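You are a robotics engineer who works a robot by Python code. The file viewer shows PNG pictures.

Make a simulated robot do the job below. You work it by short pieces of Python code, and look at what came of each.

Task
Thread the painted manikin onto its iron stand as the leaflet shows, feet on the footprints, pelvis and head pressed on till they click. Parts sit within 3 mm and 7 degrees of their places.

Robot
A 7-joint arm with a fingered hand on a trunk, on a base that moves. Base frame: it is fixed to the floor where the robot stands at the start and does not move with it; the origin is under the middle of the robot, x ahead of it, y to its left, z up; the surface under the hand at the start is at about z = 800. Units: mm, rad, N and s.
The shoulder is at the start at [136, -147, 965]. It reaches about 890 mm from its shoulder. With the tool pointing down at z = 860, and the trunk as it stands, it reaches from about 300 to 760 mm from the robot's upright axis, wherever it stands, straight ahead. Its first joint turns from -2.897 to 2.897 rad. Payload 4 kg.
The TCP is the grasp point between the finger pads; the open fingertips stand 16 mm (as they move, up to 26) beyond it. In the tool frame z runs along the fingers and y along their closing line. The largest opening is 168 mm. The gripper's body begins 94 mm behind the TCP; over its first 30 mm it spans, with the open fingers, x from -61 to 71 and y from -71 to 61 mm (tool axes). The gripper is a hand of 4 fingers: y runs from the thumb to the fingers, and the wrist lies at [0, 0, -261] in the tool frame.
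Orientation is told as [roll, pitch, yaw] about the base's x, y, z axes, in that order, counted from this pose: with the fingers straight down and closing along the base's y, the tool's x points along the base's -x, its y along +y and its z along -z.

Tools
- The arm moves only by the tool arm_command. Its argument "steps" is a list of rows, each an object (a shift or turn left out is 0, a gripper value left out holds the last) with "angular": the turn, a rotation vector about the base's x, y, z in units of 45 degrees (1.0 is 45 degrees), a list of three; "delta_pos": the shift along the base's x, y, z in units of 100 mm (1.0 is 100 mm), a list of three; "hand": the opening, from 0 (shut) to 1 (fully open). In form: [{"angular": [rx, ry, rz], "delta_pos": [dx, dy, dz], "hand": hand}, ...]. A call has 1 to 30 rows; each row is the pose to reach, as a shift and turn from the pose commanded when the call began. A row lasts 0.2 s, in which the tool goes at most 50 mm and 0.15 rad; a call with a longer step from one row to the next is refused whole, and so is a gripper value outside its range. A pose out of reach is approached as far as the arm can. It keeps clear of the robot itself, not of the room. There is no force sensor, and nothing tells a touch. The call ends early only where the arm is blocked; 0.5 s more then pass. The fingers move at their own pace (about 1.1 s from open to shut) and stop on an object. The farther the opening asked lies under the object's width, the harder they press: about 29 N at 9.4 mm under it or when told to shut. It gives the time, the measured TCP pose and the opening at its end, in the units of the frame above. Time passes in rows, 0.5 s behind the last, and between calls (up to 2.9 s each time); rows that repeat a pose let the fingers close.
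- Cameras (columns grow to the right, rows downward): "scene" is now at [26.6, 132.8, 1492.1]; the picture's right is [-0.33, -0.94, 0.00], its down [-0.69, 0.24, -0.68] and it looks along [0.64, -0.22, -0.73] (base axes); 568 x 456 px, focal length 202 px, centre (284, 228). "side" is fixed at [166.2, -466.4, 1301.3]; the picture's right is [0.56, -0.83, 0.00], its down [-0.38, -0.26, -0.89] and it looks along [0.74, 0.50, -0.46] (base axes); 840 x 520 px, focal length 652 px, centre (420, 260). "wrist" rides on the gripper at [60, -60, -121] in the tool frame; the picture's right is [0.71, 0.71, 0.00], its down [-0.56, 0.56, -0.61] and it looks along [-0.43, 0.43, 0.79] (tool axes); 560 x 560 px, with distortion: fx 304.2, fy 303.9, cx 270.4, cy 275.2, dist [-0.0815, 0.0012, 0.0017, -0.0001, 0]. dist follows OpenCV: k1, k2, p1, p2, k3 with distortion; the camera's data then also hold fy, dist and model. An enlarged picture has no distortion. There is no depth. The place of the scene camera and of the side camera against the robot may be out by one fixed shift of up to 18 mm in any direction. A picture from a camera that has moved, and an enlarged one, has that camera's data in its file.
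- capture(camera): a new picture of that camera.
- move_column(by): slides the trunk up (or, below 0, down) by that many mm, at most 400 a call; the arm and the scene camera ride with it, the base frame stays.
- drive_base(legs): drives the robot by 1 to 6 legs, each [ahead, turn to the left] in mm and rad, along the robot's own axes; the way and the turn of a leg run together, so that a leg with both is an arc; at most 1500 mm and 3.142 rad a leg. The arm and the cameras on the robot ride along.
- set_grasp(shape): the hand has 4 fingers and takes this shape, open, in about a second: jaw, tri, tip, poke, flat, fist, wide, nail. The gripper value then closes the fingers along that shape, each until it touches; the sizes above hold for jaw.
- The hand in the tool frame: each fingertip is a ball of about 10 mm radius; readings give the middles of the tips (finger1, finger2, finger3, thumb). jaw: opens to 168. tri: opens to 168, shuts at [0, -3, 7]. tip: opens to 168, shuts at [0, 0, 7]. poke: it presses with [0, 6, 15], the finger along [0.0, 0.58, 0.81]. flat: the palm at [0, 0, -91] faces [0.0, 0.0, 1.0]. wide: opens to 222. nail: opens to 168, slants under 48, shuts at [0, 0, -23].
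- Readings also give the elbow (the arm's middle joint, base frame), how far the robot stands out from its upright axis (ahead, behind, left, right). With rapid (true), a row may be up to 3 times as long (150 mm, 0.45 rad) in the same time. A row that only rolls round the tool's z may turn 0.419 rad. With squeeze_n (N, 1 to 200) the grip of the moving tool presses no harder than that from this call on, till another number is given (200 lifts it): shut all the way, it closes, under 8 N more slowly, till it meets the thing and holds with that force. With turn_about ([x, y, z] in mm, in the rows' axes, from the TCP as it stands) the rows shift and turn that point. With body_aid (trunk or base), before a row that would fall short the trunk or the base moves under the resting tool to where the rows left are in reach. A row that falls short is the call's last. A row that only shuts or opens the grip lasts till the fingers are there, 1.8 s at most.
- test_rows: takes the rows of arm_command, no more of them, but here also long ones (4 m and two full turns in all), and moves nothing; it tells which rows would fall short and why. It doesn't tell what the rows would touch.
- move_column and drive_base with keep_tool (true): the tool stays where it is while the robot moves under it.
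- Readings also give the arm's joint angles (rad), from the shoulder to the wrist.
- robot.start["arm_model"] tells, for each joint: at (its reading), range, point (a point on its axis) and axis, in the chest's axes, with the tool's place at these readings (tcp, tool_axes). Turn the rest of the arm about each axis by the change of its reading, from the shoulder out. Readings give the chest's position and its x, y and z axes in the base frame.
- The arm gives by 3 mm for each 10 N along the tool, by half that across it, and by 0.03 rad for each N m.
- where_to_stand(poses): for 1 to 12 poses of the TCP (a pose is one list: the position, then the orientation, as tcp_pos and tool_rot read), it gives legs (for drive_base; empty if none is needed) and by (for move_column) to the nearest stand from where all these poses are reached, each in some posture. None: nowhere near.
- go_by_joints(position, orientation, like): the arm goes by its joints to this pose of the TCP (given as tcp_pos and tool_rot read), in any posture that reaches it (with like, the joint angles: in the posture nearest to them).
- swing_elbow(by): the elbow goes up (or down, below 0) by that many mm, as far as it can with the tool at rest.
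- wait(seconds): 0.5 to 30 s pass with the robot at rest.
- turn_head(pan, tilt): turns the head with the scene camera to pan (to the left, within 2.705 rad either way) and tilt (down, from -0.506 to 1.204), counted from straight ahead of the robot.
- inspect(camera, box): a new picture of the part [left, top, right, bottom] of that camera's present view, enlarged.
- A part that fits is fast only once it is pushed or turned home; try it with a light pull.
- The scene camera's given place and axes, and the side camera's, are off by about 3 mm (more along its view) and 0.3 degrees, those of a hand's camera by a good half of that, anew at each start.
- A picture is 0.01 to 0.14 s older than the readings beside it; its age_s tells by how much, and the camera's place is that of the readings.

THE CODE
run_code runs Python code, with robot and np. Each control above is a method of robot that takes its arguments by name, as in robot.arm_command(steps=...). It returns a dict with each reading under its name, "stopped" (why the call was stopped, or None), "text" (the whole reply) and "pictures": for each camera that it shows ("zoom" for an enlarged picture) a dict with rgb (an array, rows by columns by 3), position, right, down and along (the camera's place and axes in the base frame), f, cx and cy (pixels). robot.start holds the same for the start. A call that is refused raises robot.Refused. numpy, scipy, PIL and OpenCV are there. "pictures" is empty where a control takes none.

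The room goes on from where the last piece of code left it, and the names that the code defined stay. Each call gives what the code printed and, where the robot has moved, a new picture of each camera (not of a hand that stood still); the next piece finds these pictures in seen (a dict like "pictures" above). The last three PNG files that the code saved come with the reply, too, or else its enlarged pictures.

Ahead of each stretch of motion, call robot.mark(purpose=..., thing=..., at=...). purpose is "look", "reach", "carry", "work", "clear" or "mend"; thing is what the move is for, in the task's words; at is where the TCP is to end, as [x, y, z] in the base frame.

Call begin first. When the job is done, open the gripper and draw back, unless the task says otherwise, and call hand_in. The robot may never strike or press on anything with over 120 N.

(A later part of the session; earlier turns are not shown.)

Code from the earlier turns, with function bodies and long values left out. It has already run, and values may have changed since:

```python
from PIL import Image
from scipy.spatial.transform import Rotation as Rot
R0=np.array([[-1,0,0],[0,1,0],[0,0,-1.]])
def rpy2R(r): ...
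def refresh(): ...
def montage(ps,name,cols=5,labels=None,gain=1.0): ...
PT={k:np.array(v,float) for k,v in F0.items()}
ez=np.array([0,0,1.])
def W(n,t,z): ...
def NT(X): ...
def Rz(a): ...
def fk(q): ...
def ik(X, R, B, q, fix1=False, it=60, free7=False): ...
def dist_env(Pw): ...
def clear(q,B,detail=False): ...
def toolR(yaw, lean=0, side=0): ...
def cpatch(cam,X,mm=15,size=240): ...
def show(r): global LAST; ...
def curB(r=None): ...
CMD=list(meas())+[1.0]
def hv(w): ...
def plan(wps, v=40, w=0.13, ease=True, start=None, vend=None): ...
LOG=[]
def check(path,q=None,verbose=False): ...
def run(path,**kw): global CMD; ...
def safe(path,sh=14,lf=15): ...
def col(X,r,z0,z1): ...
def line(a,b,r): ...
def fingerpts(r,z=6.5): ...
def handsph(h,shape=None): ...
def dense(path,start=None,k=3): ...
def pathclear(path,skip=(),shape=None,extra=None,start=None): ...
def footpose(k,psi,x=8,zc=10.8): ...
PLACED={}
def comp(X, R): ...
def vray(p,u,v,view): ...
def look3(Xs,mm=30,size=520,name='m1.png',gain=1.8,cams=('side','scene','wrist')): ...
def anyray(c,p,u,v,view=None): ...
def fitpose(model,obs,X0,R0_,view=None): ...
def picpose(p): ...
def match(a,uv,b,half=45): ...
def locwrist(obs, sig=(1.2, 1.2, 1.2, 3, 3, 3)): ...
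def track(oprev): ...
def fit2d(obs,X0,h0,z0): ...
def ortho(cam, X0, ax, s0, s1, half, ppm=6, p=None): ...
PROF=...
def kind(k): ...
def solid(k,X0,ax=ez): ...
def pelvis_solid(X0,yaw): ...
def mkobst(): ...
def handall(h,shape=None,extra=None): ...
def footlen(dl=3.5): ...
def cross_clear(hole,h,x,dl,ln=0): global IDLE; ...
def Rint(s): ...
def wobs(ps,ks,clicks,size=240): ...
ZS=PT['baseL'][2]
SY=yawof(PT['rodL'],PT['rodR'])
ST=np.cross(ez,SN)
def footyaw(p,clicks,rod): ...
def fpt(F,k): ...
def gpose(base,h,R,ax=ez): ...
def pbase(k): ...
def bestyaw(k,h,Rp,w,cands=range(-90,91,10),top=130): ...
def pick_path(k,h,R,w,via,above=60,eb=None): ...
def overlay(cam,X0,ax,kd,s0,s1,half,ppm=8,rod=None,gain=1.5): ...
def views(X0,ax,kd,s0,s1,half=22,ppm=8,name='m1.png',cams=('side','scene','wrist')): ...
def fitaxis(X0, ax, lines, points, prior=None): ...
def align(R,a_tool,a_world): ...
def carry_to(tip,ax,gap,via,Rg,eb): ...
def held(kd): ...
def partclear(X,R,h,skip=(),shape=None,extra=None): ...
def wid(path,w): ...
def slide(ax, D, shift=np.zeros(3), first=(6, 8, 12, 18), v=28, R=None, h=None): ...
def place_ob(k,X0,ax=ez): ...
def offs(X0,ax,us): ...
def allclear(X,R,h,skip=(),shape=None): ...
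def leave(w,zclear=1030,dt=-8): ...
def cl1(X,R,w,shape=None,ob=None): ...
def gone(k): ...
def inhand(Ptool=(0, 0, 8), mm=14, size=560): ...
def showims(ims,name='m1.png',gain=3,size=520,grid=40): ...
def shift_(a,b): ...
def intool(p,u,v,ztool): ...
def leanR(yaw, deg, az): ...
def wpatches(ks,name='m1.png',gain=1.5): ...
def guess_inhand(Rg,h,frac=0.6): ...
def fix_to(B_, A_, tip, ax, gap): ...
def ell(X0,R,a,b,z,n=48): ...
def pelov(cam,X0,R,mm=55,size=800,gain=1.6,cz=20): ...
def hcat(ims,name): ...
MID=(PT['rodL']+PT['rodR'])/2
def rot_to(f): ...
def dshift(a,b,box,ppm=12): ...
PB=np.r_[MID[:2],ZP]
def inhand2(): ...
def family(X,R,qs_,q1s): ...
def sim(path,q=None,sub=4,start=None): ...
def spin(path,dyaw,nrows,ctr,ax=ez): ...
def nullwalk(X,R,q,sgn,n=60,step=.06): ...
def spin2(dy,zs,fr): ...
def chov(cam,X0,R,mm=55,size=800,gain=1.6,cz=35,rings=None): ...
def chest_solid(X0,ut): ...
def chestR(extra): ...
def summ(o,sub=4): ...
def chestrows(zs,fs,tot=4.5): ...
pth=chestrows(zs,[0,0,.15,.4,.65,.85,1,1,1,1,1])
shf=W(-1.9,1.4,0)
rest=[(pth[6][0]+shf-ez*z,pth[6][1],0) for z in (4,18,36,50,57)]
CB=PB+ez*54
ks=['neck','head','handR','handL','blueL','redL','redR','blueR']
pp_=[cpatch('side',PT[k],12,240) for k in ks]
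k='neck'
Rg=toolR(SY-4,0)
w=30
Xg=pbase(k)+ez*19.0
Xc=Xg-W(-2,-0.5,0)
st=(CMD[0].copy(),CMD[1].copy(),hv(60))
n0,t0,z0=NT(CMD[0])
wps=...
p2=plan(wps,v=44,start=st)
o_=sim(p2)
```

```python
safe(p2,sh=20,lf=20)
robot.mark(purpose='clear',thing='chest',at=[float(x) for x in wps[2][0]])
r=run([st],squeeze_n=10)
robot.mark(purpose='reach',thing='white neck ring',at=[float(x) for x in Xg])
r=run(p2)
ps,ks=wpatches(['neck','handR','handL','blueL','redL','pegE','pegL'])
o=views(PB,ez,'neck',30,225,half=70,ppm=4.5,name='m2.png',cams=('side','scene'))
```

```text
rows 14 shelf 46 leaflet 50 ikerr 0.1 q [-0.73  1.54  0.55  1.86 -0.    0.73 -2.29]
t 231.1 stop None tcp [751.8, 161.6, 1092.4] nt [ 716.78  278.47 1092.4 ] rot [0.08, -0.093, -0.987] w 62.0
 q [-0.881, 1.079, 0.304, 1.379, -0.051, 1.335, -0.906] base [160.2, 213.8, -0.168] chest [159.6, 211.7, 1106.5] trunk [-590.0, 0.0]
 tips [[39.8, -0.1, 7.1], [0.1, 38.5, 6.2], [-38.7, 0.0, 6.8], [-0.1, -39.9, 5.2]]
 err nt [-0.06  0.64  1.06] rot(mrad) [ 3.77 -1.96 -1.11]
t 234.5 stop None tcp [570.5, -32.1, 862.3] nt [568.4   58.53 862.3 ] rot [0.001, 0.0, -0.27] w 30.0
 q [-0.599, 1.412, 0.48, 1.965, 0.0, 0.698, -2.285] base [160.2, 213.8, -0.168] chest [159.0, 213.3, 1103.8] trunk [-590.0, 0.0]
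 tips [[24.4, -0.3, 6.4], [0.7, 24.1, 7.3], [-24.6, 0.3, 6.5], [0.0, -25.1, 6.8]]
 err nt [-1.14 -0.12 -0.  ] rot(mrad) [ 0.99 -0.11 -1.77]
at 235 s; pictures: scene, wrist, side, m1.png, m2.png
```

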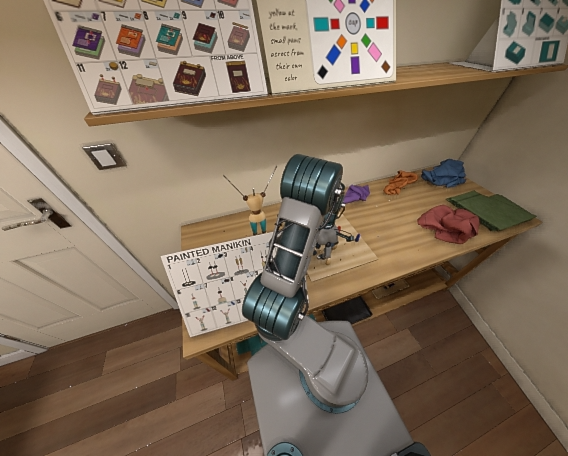

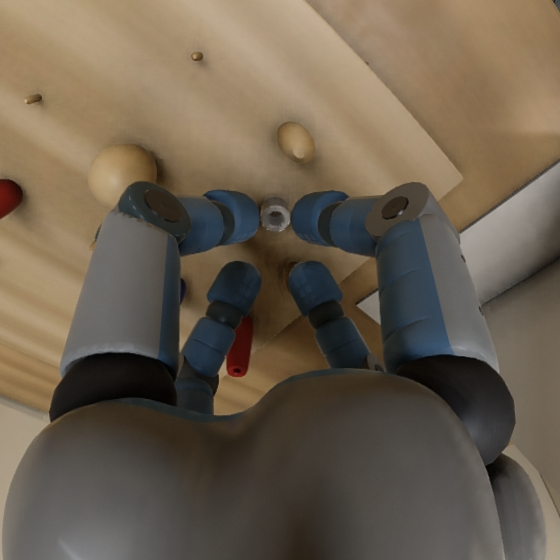

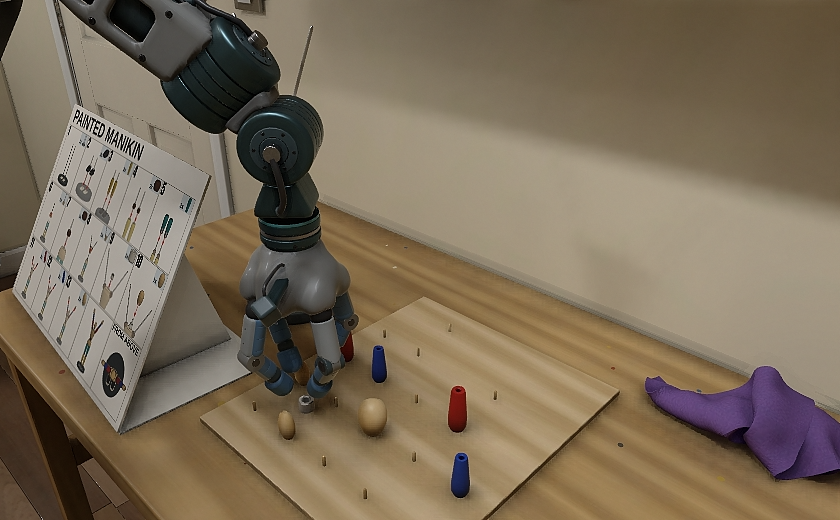

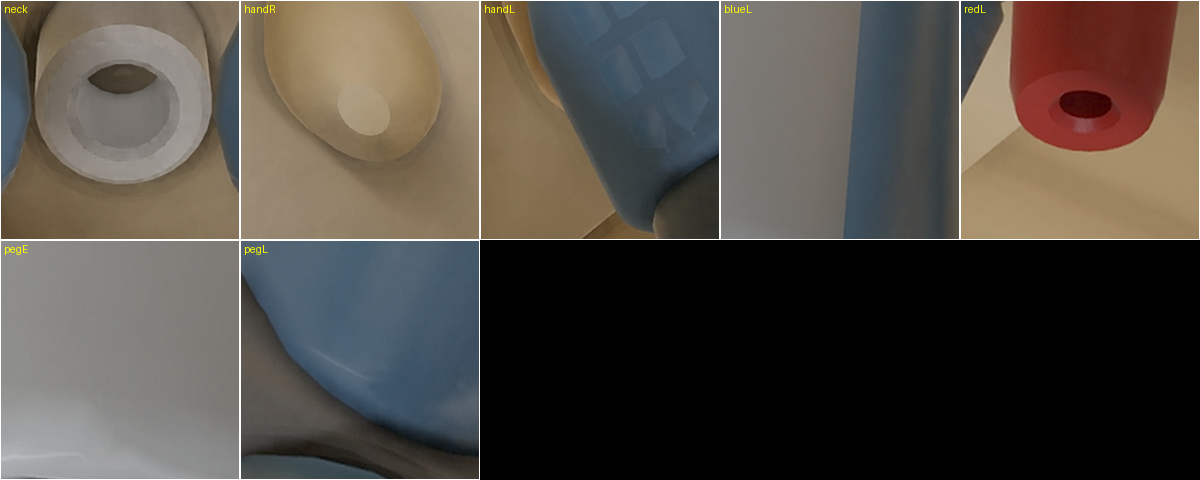

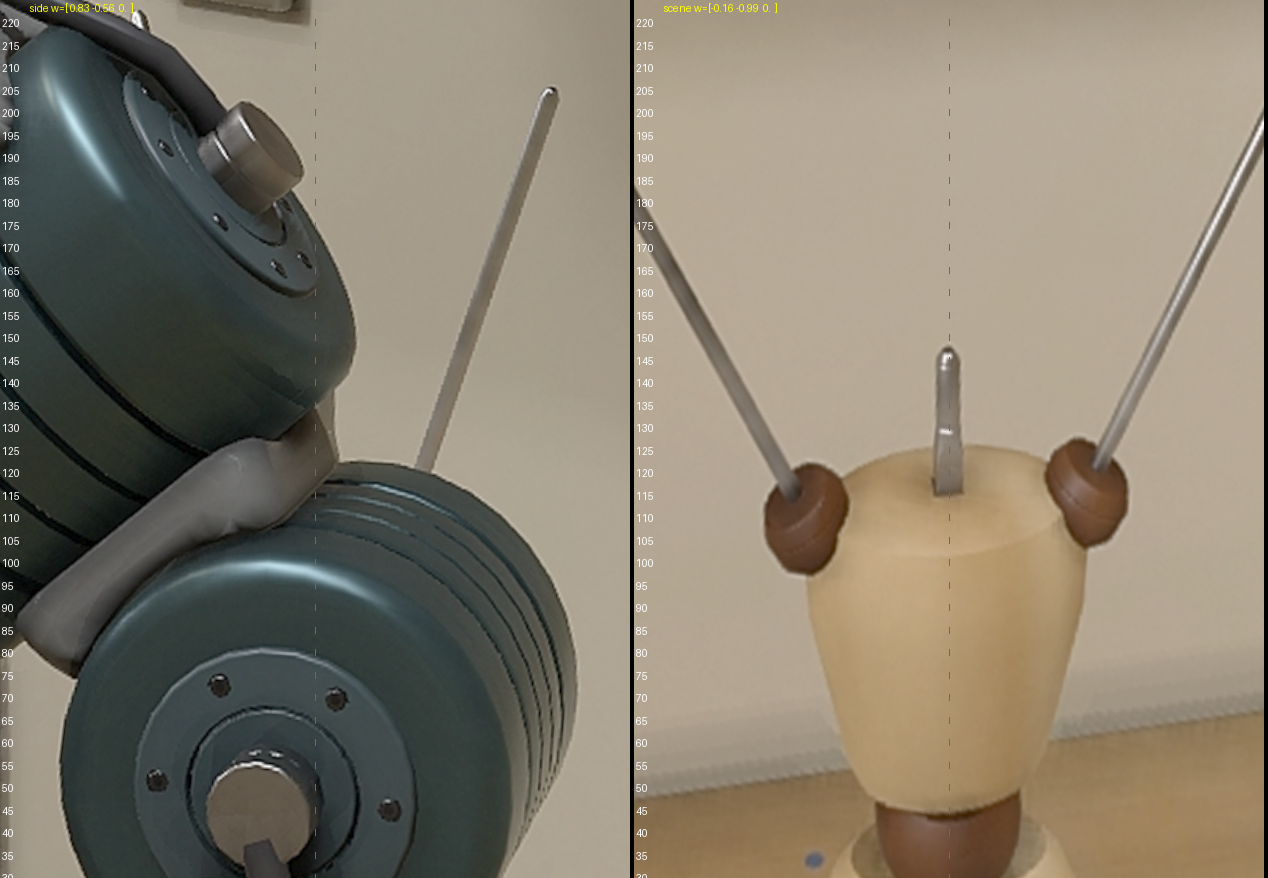

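```python
Xw,Rw,x,e=locwrist(wobs(ps,ks,dict(neck=(123,108),handR=(363,110),redL=(1085,111))))
print(NT(Xw),NT(Xw-CMD[0]),np.round(x,1),e)
d=Xg-Xw;print(NT(d));assert np.linalg.norm(d[:2])<2.5
Xc=CMD[0]+d-ez*0.3
p2=[(CMD[0]+d*[1,1,.3],Rg,hv(w)),(CMD[0]+d*[1,1,.65],Rg,hv(w)),(CMD[0]+d*[1,1,.9],Rg,hv(w)),(Xc,Rg,hv(w))]
r=run(p2,squeeze_n=8)
X0=CMD[0].copy()
r=run([(X0,Rg,0),(X0,Rg,0),(X0-ez*1.5,Rg,0)],squeeze_n=3)
IH=[inhand()];assert 11<r['width']<20
gone('neck')
robot.mark(purpose='carry',thing='white neck ring',at=[float(x) for x in PT['tipS']+ez*26])
X0=CMD[0].copy()
r=run([(X0+ez*z,Rg,0) for z in (3,9,20,35,48)])
IH.append(inhand());showims(IH,gain=1.6,size=480)
```

```text
[568.28  58.11 863.41] [-1.26 -0.54  1.11] [ 0.9  0.1  0.5  0.4 -0.1 -0.9] [0.67 0.29 0.34]
[ -0.74   0.04 -37.11]
t 235.6 stop None tcp [568.2, -31.3, 827.7] nt [566.    58.96 827.7 ] rot [-0.001, 0.0, -0.271] w 30.0
 q [-0.592, 1.407, 0.572, 1.979, 0.002, 0.59, -2.288] base [160.2, 213.8, -0.168] chest [159.0, 213.2, 1103.8] trunk [-590.0, 0.0]
 tips [[24.4, -0.3, 6.4], [0.7, 24.1, 7.3], [-24.6, 0.3, 6.5], [0.0, -25.1, 6.8]]
 err nt [-2.8   0.27  2.81] rot(mrad) [-0.99  0.11 -2.77]
t 237.1 stop None tcp [568.3, -31.0, 827.3] nt [566.05  59.27 827.3 ] rot [-0.001, 0.0, -0.271] w 14.6
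 q [-0.592, 1.407, 0.574, 1.979, 0.0, 0.588, -2.288] base [160.2, 213.8, -0.168] chest [158.8, 213.4, 1103.9] trunk [-590.0, 0.0]
 tips [[16.8, 0.0, 5.9], [0.8, 17.2, 7.0], [-17.4, 0.3, 5.7], [0.3, -15.5, 7.0]]
 err nt [-2.75  0.58  3.91] rot(mrad) [-0.99  0.11 -2.77]
t 238.6 stop None tcp [570.0, -34.0, 871.3] nt [568.2   56.58 871.3 ] rot [-0.001, 0.0, -0.271] w 14.6
 q [-0.581, 1.4, 0.447, 1.979, 0.002, 0.716, -2.288] base [160.2, 213.8, -0.168] chest [159.1, 213.1, 1103.8] trunk [-590.0, 0.0]
 tips [[16.8, 0.0, 5.9], [0.8, 17.2, 7.0], [-17.4, 0.3, 5.7], [0.3, -15.5, 7.0]]
 err nt [-0.59 -2.11 -0.09] rot(mrad) [-0.99  0.11 -2.77]
at 239 s; pictures: scene, wrist, side, m1.png
```

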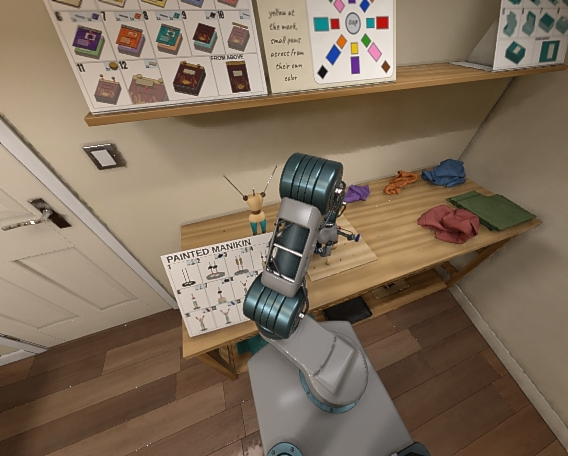

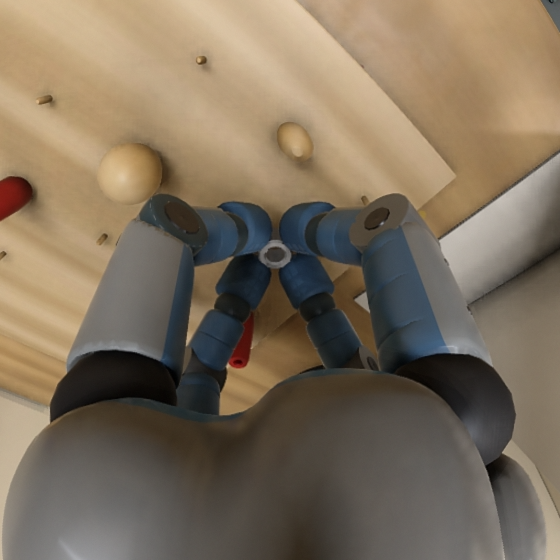

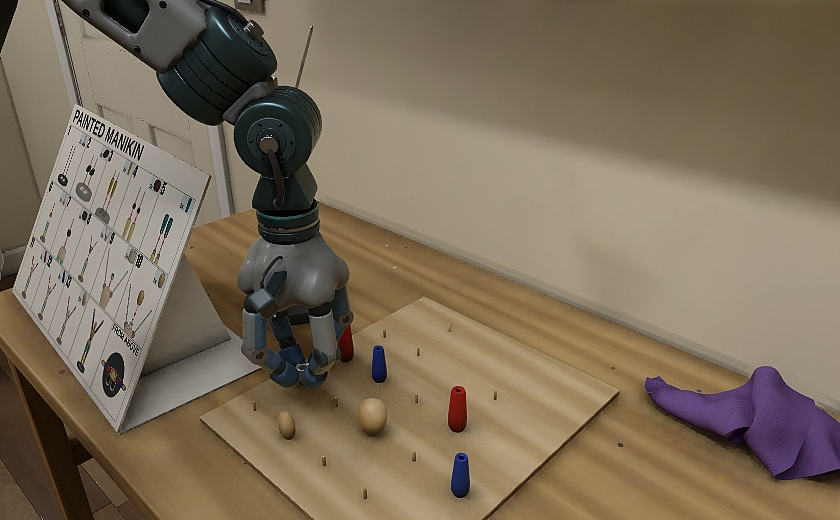

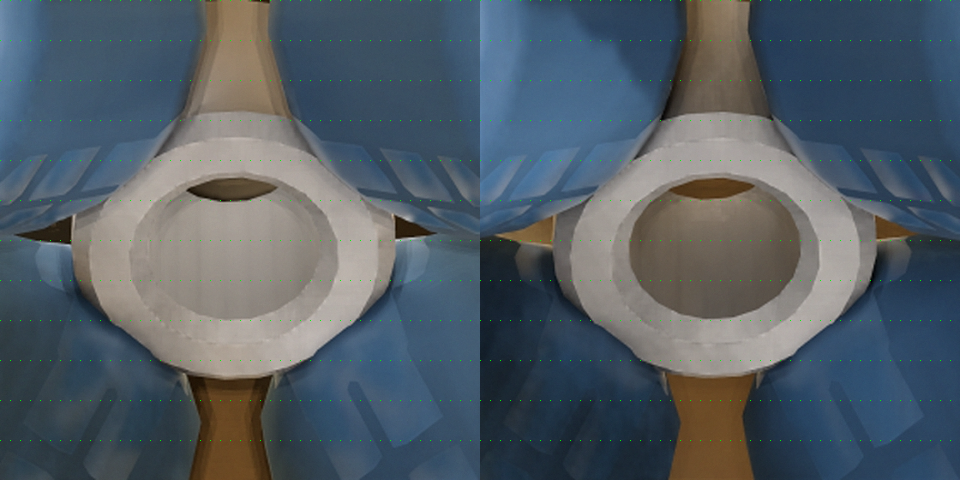

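```python
pz=robot.inspect(camera='wrist',box=[250,228,302,280])['pictures']['zoom'];sc=pz['rgb'].shape[0]/480
top=intool(pz,235*sc,258*sc,5.2);HA=np.array([0,0,-1.]);HB=top-14*HA;print(HB)
Rt=toolR(SY-45,8.5);Xt=PT['tipS']+ez*6.5-Rt@HB;Xc=Xt-W(-2.5,0,0)
n0,t0,z0=NT(Xc);X0=CMD[0].copy()
wps=[(W(578,60,960),toolR(SY-12,2),0),(W(600,85,1085),toolR(SY-28,9),0),(W(625,175,1150),toolR(SY-42,13),0),(W(n0-62,t0-16,z0+9),toolR(SY-45,13),0),(W(n0-20,t0-1,z0+7),toolR(SY-45,10.5),0),(Xc,Rt,0)]
p2=plan(wps,v=38)
print([np.round(NT(p[0])).tolist() for p in p2])
check(p2);c=pathclear(wid(p2[:-1],15),start=(X0,Rg,hv(15)));o_=sim(p2);print(summ(o_));print([float(round(x[3][0],2)) for x in o_[3::4]],[float(round(x[3][5],2)) for x in o_[3::4]])
dn=[(Xc-ez*z,Rt,0) for z in (8,16,26)];print(summ(sim(dn,o_[-1][3],start=p2[-1])));print(allclear(dn[-1][0],Rt,hv(15)),allclear(dn[-1][0],Rt,hv(28)))
```

```text
[-0.51  0.5  19.2 ]
[[570.0, 59.0, 889.0], [574.0, 59.0, 925.0], [578.0, 60.0, 961.0], [583.0, 63.0, 997.0], [589.0, 69.0, 1032.0], [596.0, 78.0, 1066.0], [604.0, 93.0, 1098.0], [611.0, 119.0, 1122.0], [618.0, 149.0, 1140.0], [627.0, 182.0, 1152.0], [635.0, 217.0, 1158.0], [646.0, 251.0, 1161.0], [675.0, 271.0, 1161.0], [703.0, 275.0, 1158.0], [715.0, 276.0, 1153.0]]
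rows 15 min shelf (38, 'hand') min leaflet (51, 'hand') max ik err 0.1 q end [-0.63  0.86  0.19  1.31 -0.47  1.49 -0.52]
parts clear 13.1 pelvisp [703, 275, 1158]
shelf 38 hand err 0.2 maxstep 0.26 q5 [-0.71 0.00] q6max 1.49 qend [-0.63  0.87  0.19  1.3  -0.47  1.49 -0.52]
[-0.58, -0.58, -0.57, -0.57, -0.56, -0.54, -0.53, -0.53, -0.54, -0.58, -0.64, -0.72, -0.74, -0.67, -0.63] [0.77, 0.87, 0.97, 1.06, 1.14, 1.21, 1.26, 1.3, 1.33, 1.35, 1.37, 1.38, 1.41, 1.47, 1.49]
shelf 38 hand err 0.2 maxstep 1.69 q5 [-0.46 0.00] q6max 1.49 qend [-0.84  1.1   0.28  1.29 -0.28  1.43 -0.73]
{'pelvisp': (1.9, 41), 'chestp': (9.8, 55)} {'pelvisp': (8.3, 41), 'chestp': (9.1, 55)}
at 239 s; pictures: 1156_zoom.png
```

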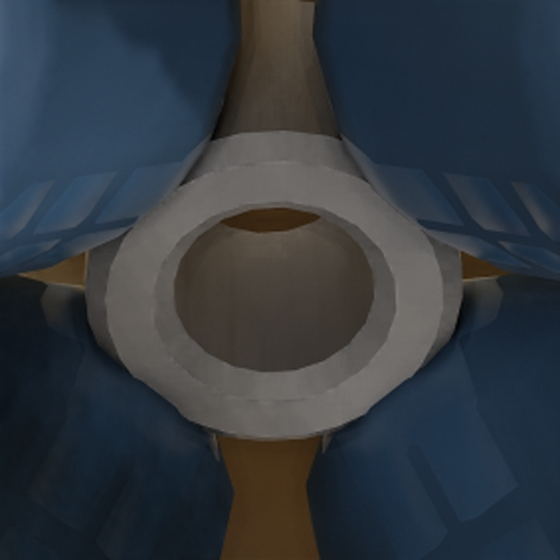

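```python
safe(p2,sh=20,lf=20)
r=run(p2)
o=views(PT['tipS'],ez,'neck',-35,40,half=22,ppm=10,name='m2.png')
```

```text
rows 15 shelf 38 leaflet 51 ikerr 0.1 q [-0.63  0.86  0.19  1.31 -0.47  1.49 -0.52]
t 242.1 stop None tcp [749.5, 156.3, 1153.7] nt [ 715.35  272.87 1153.7 ] rot [0.112, -0.101, -0.992] w 14.4
 q [-0.663, 0.913, 0.202, 1.297, -0.483, 1.487, -0.52] base [160.1, 213.8, -0.168] chest [158.7, 212.4, 1103.5] trunk [-590.0, 0.0]
 tips [[17.3, 0.0, 6.7], [0.5, 15.8, 6.2], [-17.1, 0.4, 7.2], [0.2, -16.6, 7.0]]
 err nt [ 0.41 -3.    0.92] rot(mrad) [ 1.39 -2.32 -2.42]
at 242 s; pictures: scene, wrist, side, m2.png
```

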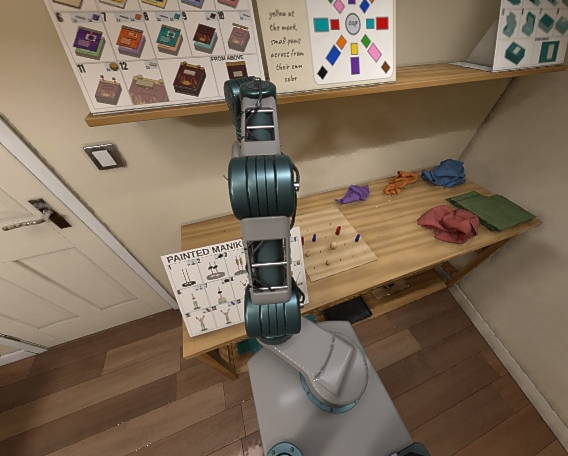

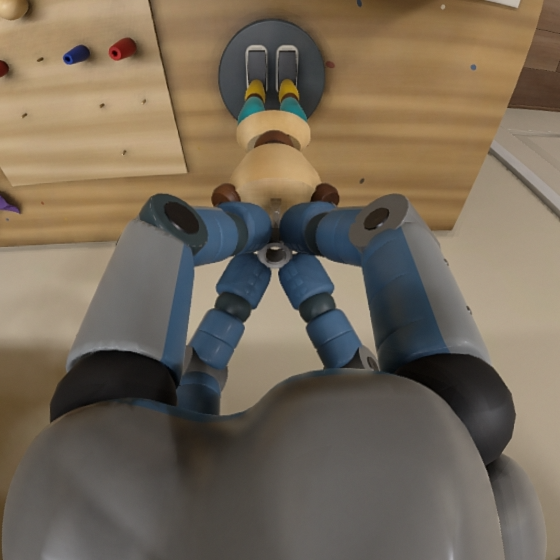

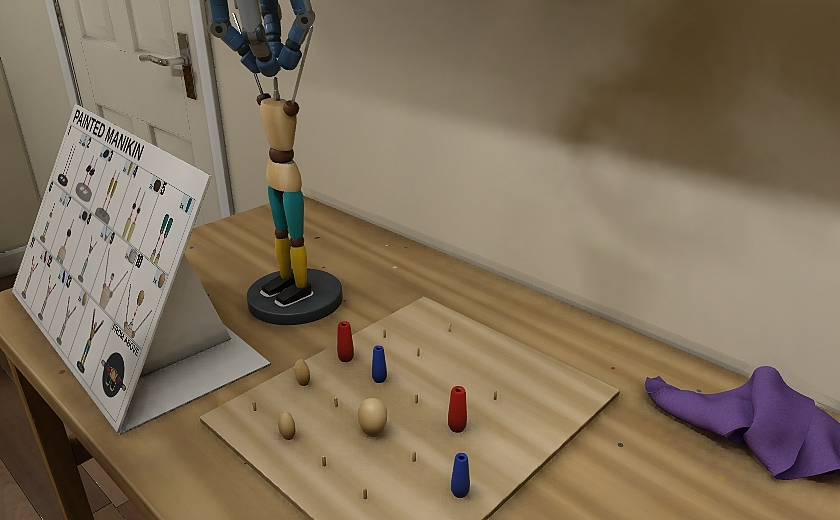

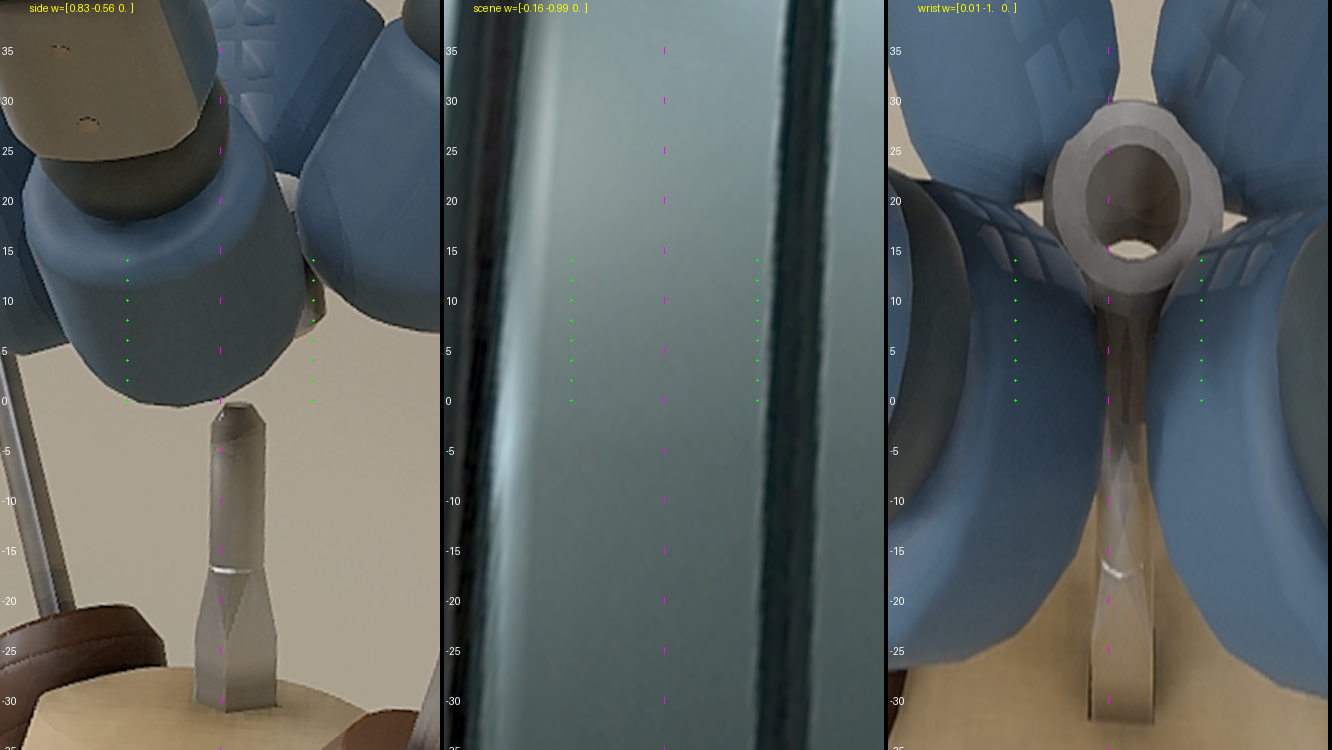

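```python
X0=CMD[0]+W(1.8,0.8,0)
dn=[(X0-ez*z,Rt,0) for z in (5,13,21,28)];print(summ(sim(dn)))
robot.mark(purpose='carry',thing='neck ring onto the spine',at=[float(x) for x in dn[-1][0]])
r=run(dn)
o=views(PT['tipS'],ez,'neck',-40,20,half=22,ppm=10,name='m2.png',cams=('side','wrist'))
o=views(np.r_[MID[:2],ZS],ez,'neck',-25,320,half=80,ppm=3,name='m1.png',cams=('side',))
pp_=[cpatch('side',X,14,300) for X in (PT['shinR']+ez*14,PT['shinL']+ez*14,PT['baseR']+ez*14,PT['baseL']+ez*14)]
montage(pp_,'m3.png',4,['kneeR','kneeL','footR','footL'],gain=1.6)
```

```text
shelf 37 brk err 0.2 maxstep 0.10 q5 [-0.49 -0.30] q6max 1.49 qend [-0.88  1.14  0.31  1.25 -0.3   1.44 -0.72]
t 243.4 stop None tcp [750.2, 159.5, 1125.3] nt [ 715.53  276.14 1125.3 ] rot [0.112, -0.101, -0.99] w 14.4
 q [-0.883, 1.141, 0.295, 1.272, -0.286, 1.422, -0.731] base [160.2, 213.8, -0.168] chest [158.8, 212.5, 1103.5] trunk [-590.0, 0.0]
 tips [[17.3, 0.0, 6.7], [0.5, 15.8, 6.2], [-17.1, 0.4, 7.2], [0.2, -16.6, 7.0]]
 err nt [-1.2  -0.53  0.52] rot(mrad) [ 1.39 -2.31 -0.42]
at 243 s; pictures: scene, wrist, side, m2.png, m1.png, m3.png
```

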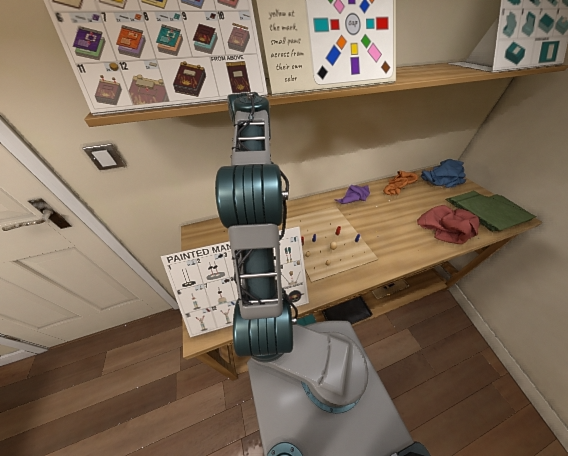

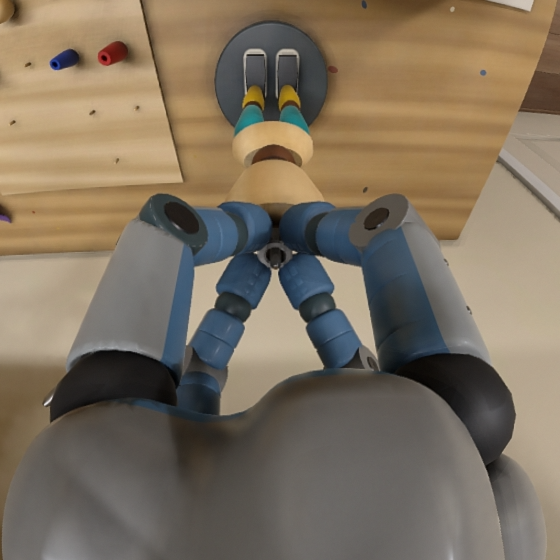

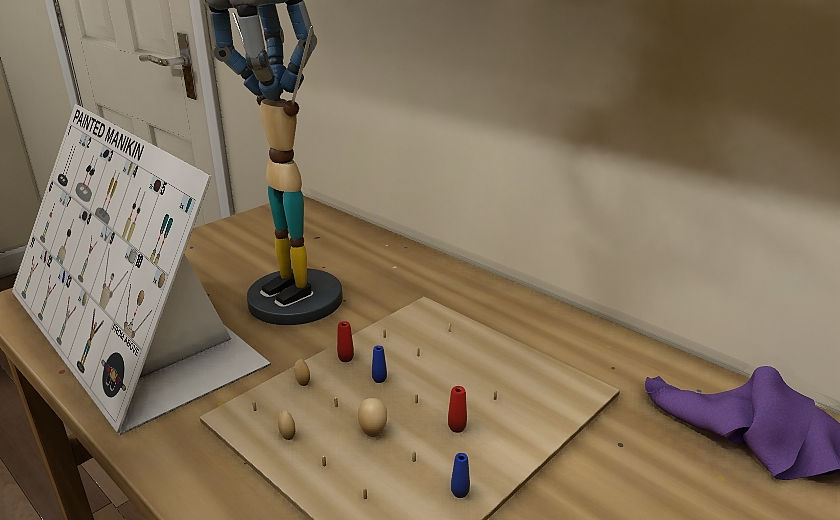

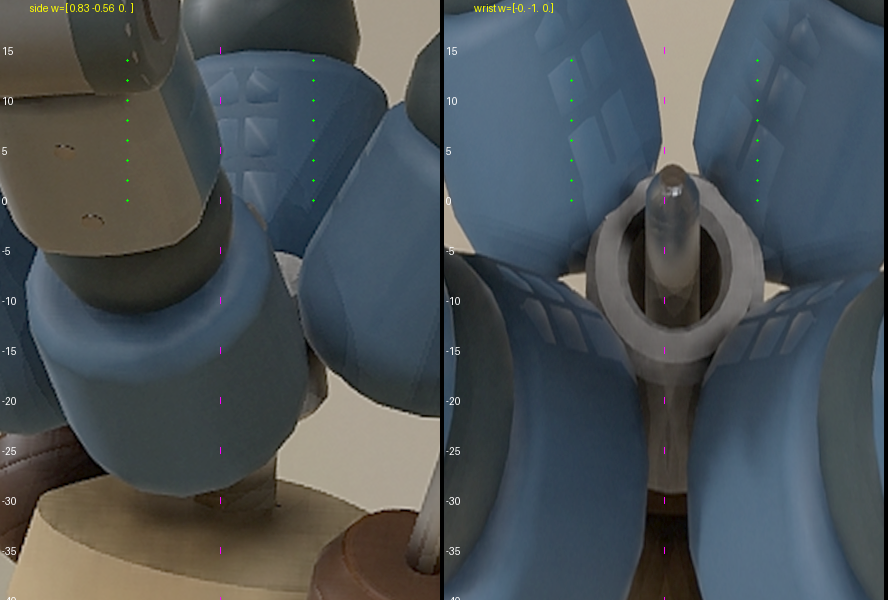

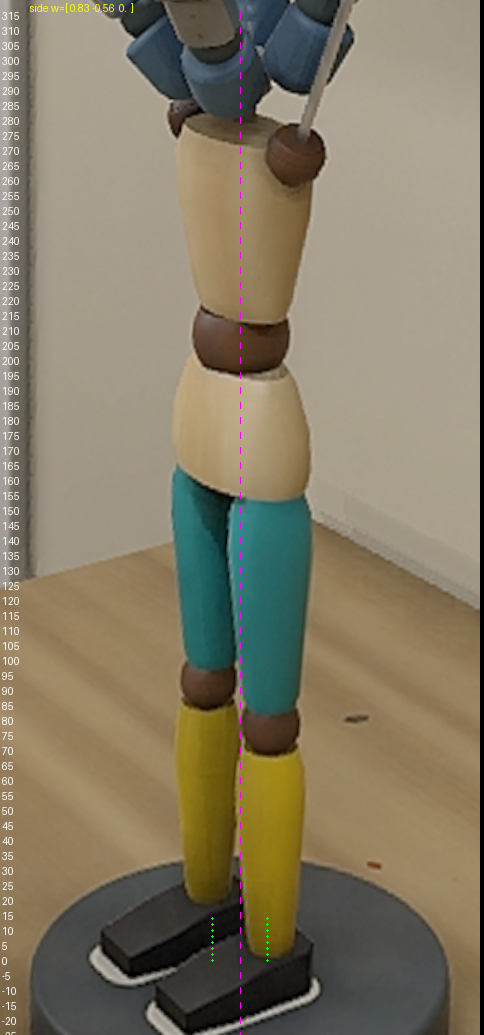

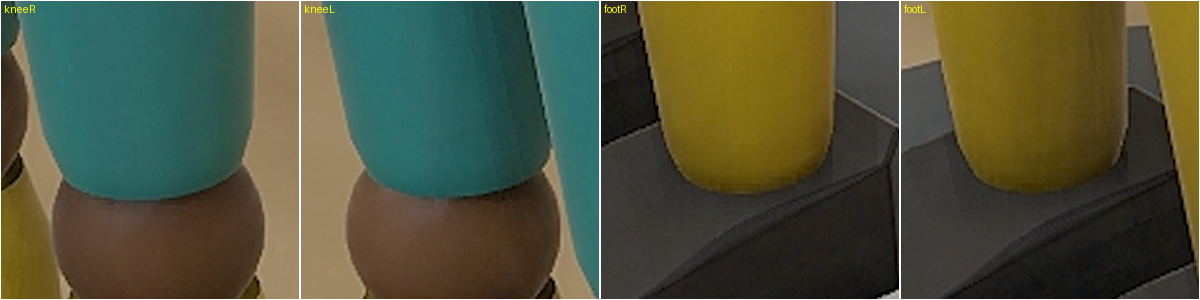

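```python
PLACED['neckp']=solid('neck',CB+ez*62);mkobst()
k='head';w=48
for dp in (-100,-90,-80):
    R=toolR(SY+45+dp,8);X=pbase(k)+ez*19.5-R[:,2]*7;print(dp,allclear(X,R,hv(w),(k,)))
Rg=toolR(SY-45,8);Xg=pbase(k)+ez*19.5-Rg[:,2]*7
st=(CMD[0].copy(),CMD[1].copy(),hv(28));n0,t0,z0=NT(CMD[0])
Xa=W(625,150,1150);Ra=toolR(SY-45,13)
wps=[(W(n0-4,t0-1,1156),toolR(SY-45,12),hv(30)),(W(n0-62,t0-18,1163),toolR(SY-45,14),hv(36)),(Xa,Ra,hv(w))]
p2=plan(wps,v=42,start=st);print([np.round(NT(p[0])).tolist() for p in p2])
check(p2);c=pathclear(p2,start=st);o_=sim(p2);print(summ(o_));qa=o_[-1][3]
def jpath(qa,qb,h,n=25,skip=()):
    B=curB();Rb=Rz(B[2]);o=np.array([B[0],B[1],B[3]]);out=[]
    for s in np.linspace(0,1,n):
        q=qa+(qb-qa)*s;X,R,_,_=fk(q);X=Rb@X+o;R=Rb@R;c=clear(q,B);fs=dist_env(handsph(h)@R.T+X)
        out.append((c[0],min(c[2],round(fs[1]-13)),partclear(X,R,h,skip),np.round(NT(X))))
    print('joint path: shelf',min(x[0] for x in out),'leaflet',min(x[1] for x in out),'parts',min(x[2] for x in out));return out
Xb_=Xg+ez*110
for q1 in (0.3,0.5,0.7):
    qb,e=ik(Xb_,Rg,curB(),np.array([q1,0,.3,2.1,0,.7,-1.]),fix1=True);print(qb,e);jp=jpath(qa,qb,hv(w));print([x[3].tolist() for x in jp[::4]])
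```

```text
-100 {}
-90 {}
-80 {}
[[716.0, 276.0, 1143.0], [690.0, 271.0, 1161.0], [655.0, 259.0, 1163.0], [637.0, 228.0, 1161.0], [628.0, 192.0, 1157.0], [625.0, 163.0, 1152.0], [625.0, 150.0, 1150.0]]
rows 7 min shelf (45, 'brk') min leaflet (76, 'fing') max ik err 0.2 q end [-0.6   1.39 -0.    1.57 -0.83  1.35 -0.72]
parts clear 6.3 neckp [716, 277, 1131]
shelf 42 brk err 0.2 maxstep 0.13 q5 [-0.83 -0.29] q6max 1.44 qend [-0.59  1.39 -0.01  1.57 -0.83  1.35 -0.72]
[ 0.3   0.49  0.09  2.19 -0.14  0.76 -1.45] 0.07965097201818144
joint path: shelf 121 leaflet 61 parts (25.2, 'chestp')
[[625.0, 150.0, 1150.0], [645.0, 128.0, 1118.0], [657.0, 101.0, 1085.0], [658.0, 71.0, 1050.0], [648.0, 39.0, 1014.0], [626.0, 7.0, 978.0], [592.0, -25.0, 944.0]]
[ 0.5   0.18  0.06  2.24 -0.12  0.74 -1.35] 0.003931739931231405
joint path: shelf 115 leaflet 66 parts (21.4, 'chestp')
[[625.0, 150.0, 1150.0], [650.0, 129.0, 1118.0], [664.0, 103.0, 1085.0], [666.0, 73.0, 1050.0], [655.0, 41.0, 1014.0], [631.0, 8.0, 978.0], [592.0, -25.0, 944.0]]
[ 0.7  -0.14  0.06  2.23 -0.1   0.73 -1.25] 0.0011686081338543094
joint path: shelf 106 leaflet 74 parts (17.4, 'chestp')
[[625.0, 150.0, 1150.0], [656.0, 130.0, 1118.0], [673.0, 104.0, 1085.0], [676.0, 74.0, 1050.0], [664.0, 41.0, 1013.0], [635.0, 8.0, 978.0], [592.0, -25.0, 944.0]]
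at 243 s; pictures: none, as the robot has not moved
```

```python
import inspect as _i
print(summ(sim(p2,start=st)))
pathclear(p2,skip=('neck',),start=st)
robot.mark(purpose='clear',thing='neck ring',at=[float(x) for x in p2[-1][0]])
r=run([st],squeeze_n=8)
r=run(p2)
```

```text
shelf 42 brk err 0.2 maxstep 0.13 q5 [-0.83 -0.29] q6max 1.44 qend [-0.59  1.39 -0.01  1.57 -0.83  1.35 -0.72]
parts clear 6.3 neckp [716, 277, 1131]
t 244.4 stop None tcp [750.4, 159.6, 1125.4] nt [ 715.71  276.27 1125.4 ] rot [0.112, -0.101, -0.99] w 26.6
 q [-0.887, 1.143, 0.297, 1.271, -0.279, 1.424, -0.737] base [160.2, 213.8, -0.168] chest [158.8, 212.6, 1103.4] trunk [-590.0, 0.0]
 tips [[23.5, 0.0, 6.7], [0.3, 23.3, 7.2], [-24.8, -0.4, 7.1], [0.3, -23.8, 7.3]]
 err nt [-1.02 -0.4   0.62] rot(mrad) [ 1.39 -2.31 -0.42]
t 246.1 stop None tcp [638.6, 49.2, 1149.6] nt [ 622.78  149.58 1149.6 ] rot [0.169, -0.152, -0.997] w 45.1
 q [-0.572, 1.37, -0.03, 1.604, -0.813, 1.342, -0.744] base [160.2, 213.8, -0.168] chest [158.8, 212.6, 1103.5] trunk [-590.0, 0.0]
 tips [[32.5, 0.2, 7.1], [0.2, 32.9, 6.6], [-33.1, -0.4, 7.6], [0.1, -32.7, 7.1]]
 err nt [-2.22 -0.42 -0.4 ] rot(mrad) [ 1.6   0.08 -0.11]
at 246 s; pictures: scene, wrist, side
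```

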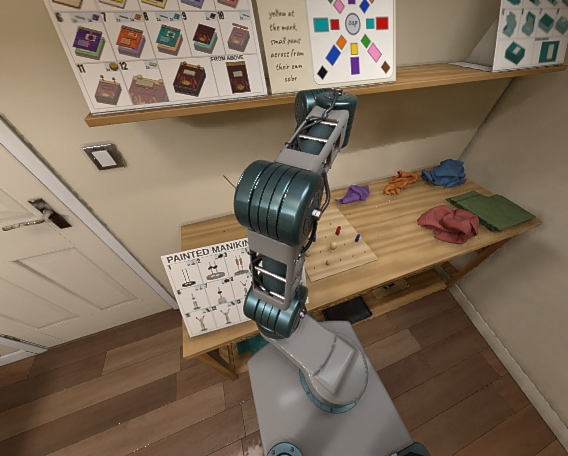

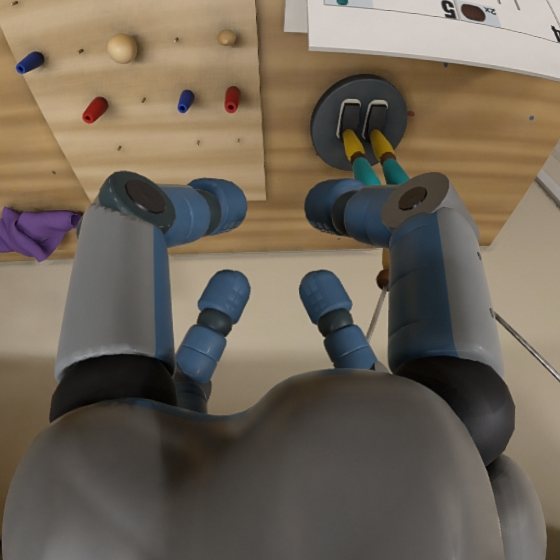

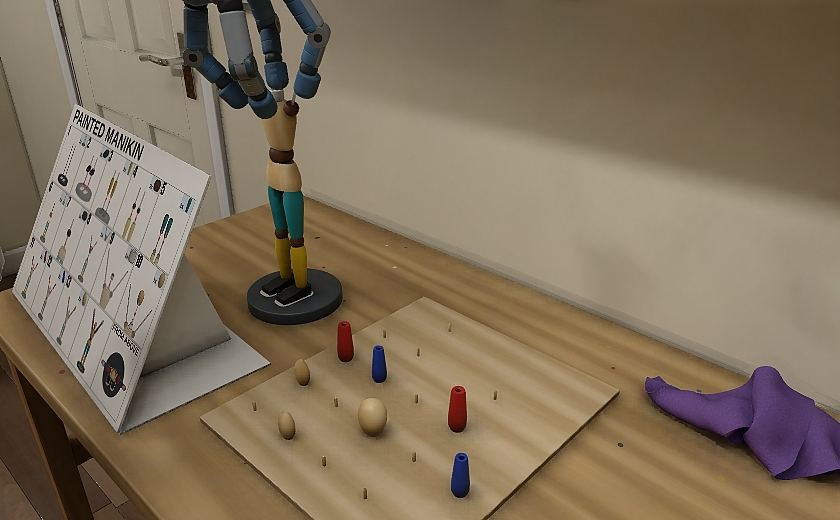

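```python
z=robot.inspect(camera='side',box=[230,50,340,170])['pictures']['zoom']
Image.fromarray(z['rgb']).save('m1.png')
print(k,NT(Xg),w,PT['head'],NT(PT['head']) if np.ndim(PT['head'])==1 else '')
print(PROF.keys() if 'PROF' in globals() else '')
```

```text
head [592.35 -24.64 833.73] 48 [ 581.96 -118.17  847.2 ] [593.32 -24.64 847.2 ]
dict_keys(['teal', 'yel', 'red', 'blue', 'hand', 'head', 'knee', 'waist', 'neck'])
at 246 s; pictures: m1.png
```

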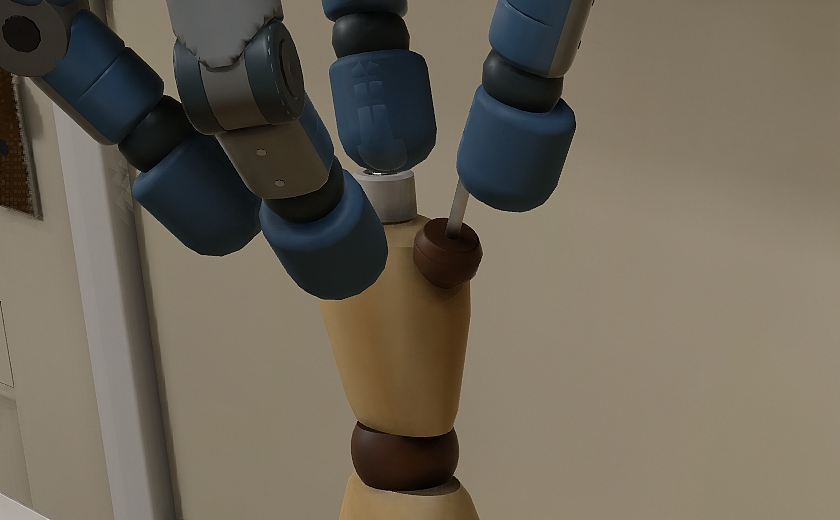

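```python
print(NT(Xb_),Rg)
B=curB();qa=np.array(LAST['joint angles'])
for like in ([0.5,0.18,0.06,2.24,-0.12,0.74,-1.35],[0.3,0.18,0.26,2.24,-0.12,0.74,-1.35]):
    qb,e=ik(Xb_,Rg,B,np.array(like));print(qb,e,clear(qb,B))
    o=jpath(qa,qb,hv(48),skip=());print([list(x[3]) for x in o[::4]])
pp=plan([(Xb_,Rg,hv(48))]);print(summ(sim(pp)))
print(PROF['head'])
```

```text
[592.35 -24.64 943.73] [[-0.55  0.83  0.14]
 [ 0.83  0.55 -0.02]
 [-0.09  0.1  -0.99]]
[ 0.5   0.18  0.06  2.24 -0.12  0.74 -1.35] 0.020346637095687216 (205, 'j6', 94, 'l1')
joint path: shelf 117 leaflet 64 parts (25.1, 'chestp')
[[np.float64(622.0), np.float64(149.0), np.float64(1148.0)], [np.float64(647.0), np.float64(128.0), np.float64(1116.0)], [np.float64(661.0), np.float64(102.0), np.float64(1083.0)], [np.float64(663.0), np.float64(72.0), np.float64(1048.0)], [np.float64(653.0), np.float64(40.0), np.float64(1013.0)], [np.float64(629.0), np.float64(7.0), np.float64(977.0)], [np.float64(592.0), np.float64(-25.0), np.float64(944.0)]]
[ 0.45  0.26  0.06  2.23 -0.13  0.74 -1.38] 0.0015338184632969142 (204, 'j6', 90, 'l1')
joint path: shelf 119 leaflet 62 parts (26.1, 'chestp')
[[np.float64(622.0), np.float64(149.0), np.float64(1148.0)], [np.float64(646.0), np.float64(128.0), np.float64(1116.0)], [np.float64(659.0), np.float64(101.0), np.float64(1083.0)], [np.float64(661.0), np.float64(72.0), np.float64(1048.0)], [np.float64(651.0), np.float64(40.0), np.float64(1013.0)], [np.float64(628.0), np.float64(7.0), np.float64(977.0)], [np.float64(592.0), np.float64(-25.0), np.float64(944.0)]]
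shelf 131 hand err 0.2 maxstep 0.20 q5 [-0.81 -0.20] q6max 1.34 qend [-0.51  1.51  0.45  1.69 -0.2   0.92 -1.6 ]
([0, 6, 12, 19, 27, 34, 40], [7, 12, 14.8, 16, 15, 11.5, 3])
at 246 s; pictures: none, as the robot has not moved
```

```python
def R2rpy(R):
    return Rot.from_matrix(R@R0.T).as_euler('xyz')
ori=R2rpy(Rg);print(ori,np.abs(rpy2R(ori)-Rg).max())
assert np.abs(rpy2R(ori)-Rg).max()<1e-6
robot.mark(purpose='reach',thing='head',at=[float(x) for x in Xg])
r=robot.go_by_joints(position=[float(x) for x in Xb_],orientation=[float(x) for x in ori],like=[0.5,0.18,0.06,2.24,-0.12,0.74,-1.35])
LOG.append(r);show(r);print(r['text'][:300])
CMD=[Xb_.copy(),Rg.copy(),hv(48)];refresh()
ps,ks=wpatches(['head','redL','redR','blueL','blueR','handL','handR']+[x for x in PT if x.startswith('peg')]);print(ks)
```

```text
[ 0.1  -0.09 -0.99] 3.3306690738754696e-16
t 248.8 stop None tcp [581.1, -117.9, 943.4] nt [592.43 -24.51 943.4 ] rot [0.103, -0.093, -0.991] w 45.2
 q [0.48, 0.213, 0.061, 2.236, -0.122, 0.737, -1.361] base [160.2, 213.8, -0.168] chest [158.8, 212.6, 1103.1] trunk [-590.0, 0.0]
 tips [[32.5, 0.2, 7.1], [0.2, 32.9, 6.6], [-33.1, -0.4, 7.6], [0.1, -32.7, 7.1]]
time_s: 248.8
tcp_pos: [581.1, -117.9, 943.4]
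tool_rot: [0.103, -0.093, -0.991]
width: 45.2
shape: jaw
fingertips: [[32.5, 0.2, 7.1], [0.2, 32.9, 6.6], [-33.1, -0.4, 7.6], [0.1, -32.7, 7.1]]
joint angles: [0.48, 0.213, 0.061, 2.236, -0.122, 0.737, -1.361]
elbow: [382.3, 62.6, 1364.9]
trunk travel le
['head', 'redL', 'redR', 'blueL', 'blueR', 'handL', 'handR', 'pegA', 'pegT', 'pegE', 'pegL']
at 249 s; pictures: scene, wrist, side, m1.png
```

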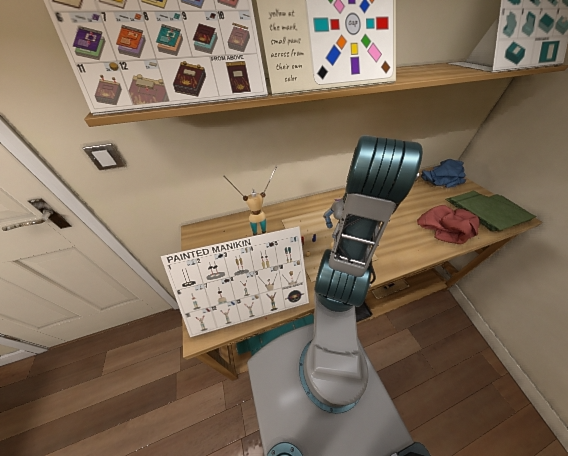

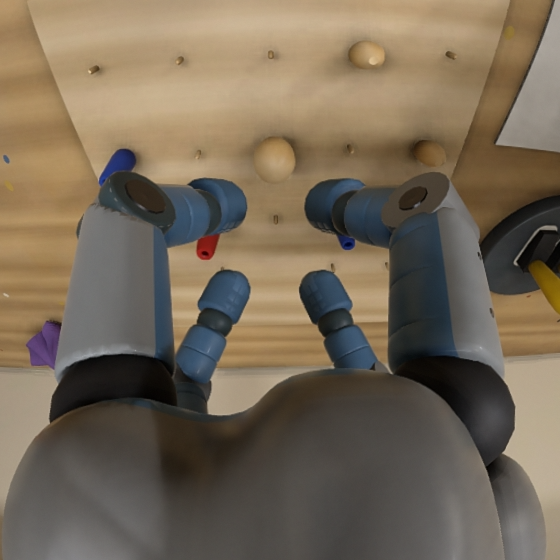

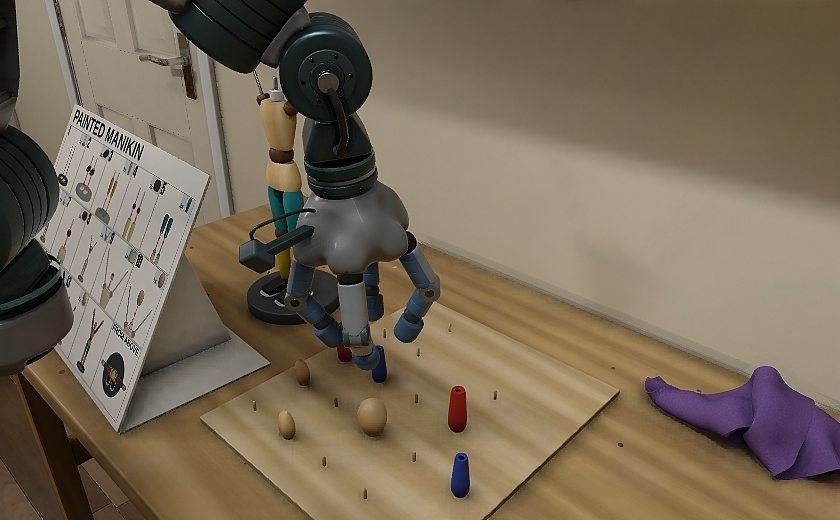

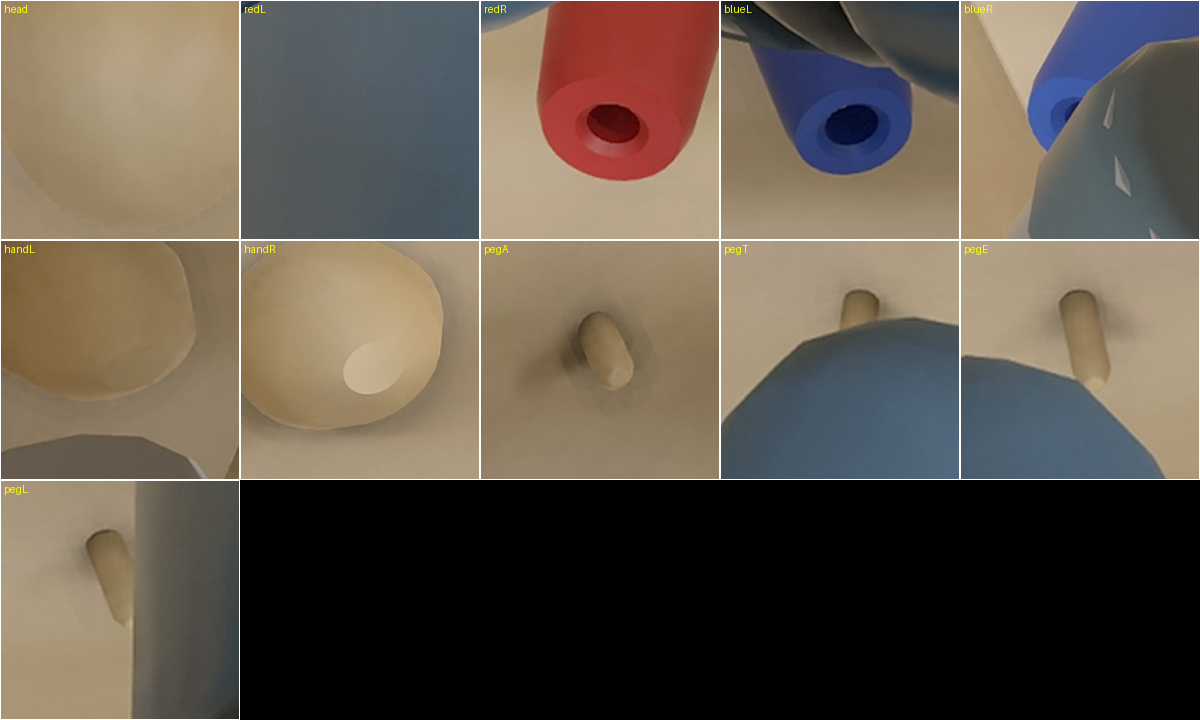

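```python
Xt,Rt,x,e=locwrist(wobs(ps,ks,{'redR':(611,128),'blueL':(853,128),'handL':(133,369),'handR':(373,368),'pegA':(618,377),'pegE':(1094,384)}))
print(x.round(2),e.round(2),'true-CMD',NT(Xt-CMD[0]))
a=cpatch('side',PT['head']-ez*20,30,400);b=cpatch('wrist',PT['head']-ez*20,30,400)
montage([a,b],'m1.png',2,['side','wrist'],gain=1.3)
z=robot.inspect(camera='scene',box=[210,150,300,240])['pictures']['zoom'];Image.fromarray(z['rgb']).save('m2.png');ZS1=z
z=robot.inspect(camera='side',box=[230,50,340,170])['pictures']['zoom'];Image.fromarray(z['rgb']).save('m3.png');ZD1=z
```

```text
[-0.34 -1.04 -0.73 -1.41  5.22  0.82] [0.61 1.44 0.96 0.47 2.15 2.02] true-CMD [-0.14 -0.18  0.66]
at 249 s; pictures: m1.png, m2.png, m3.png
```

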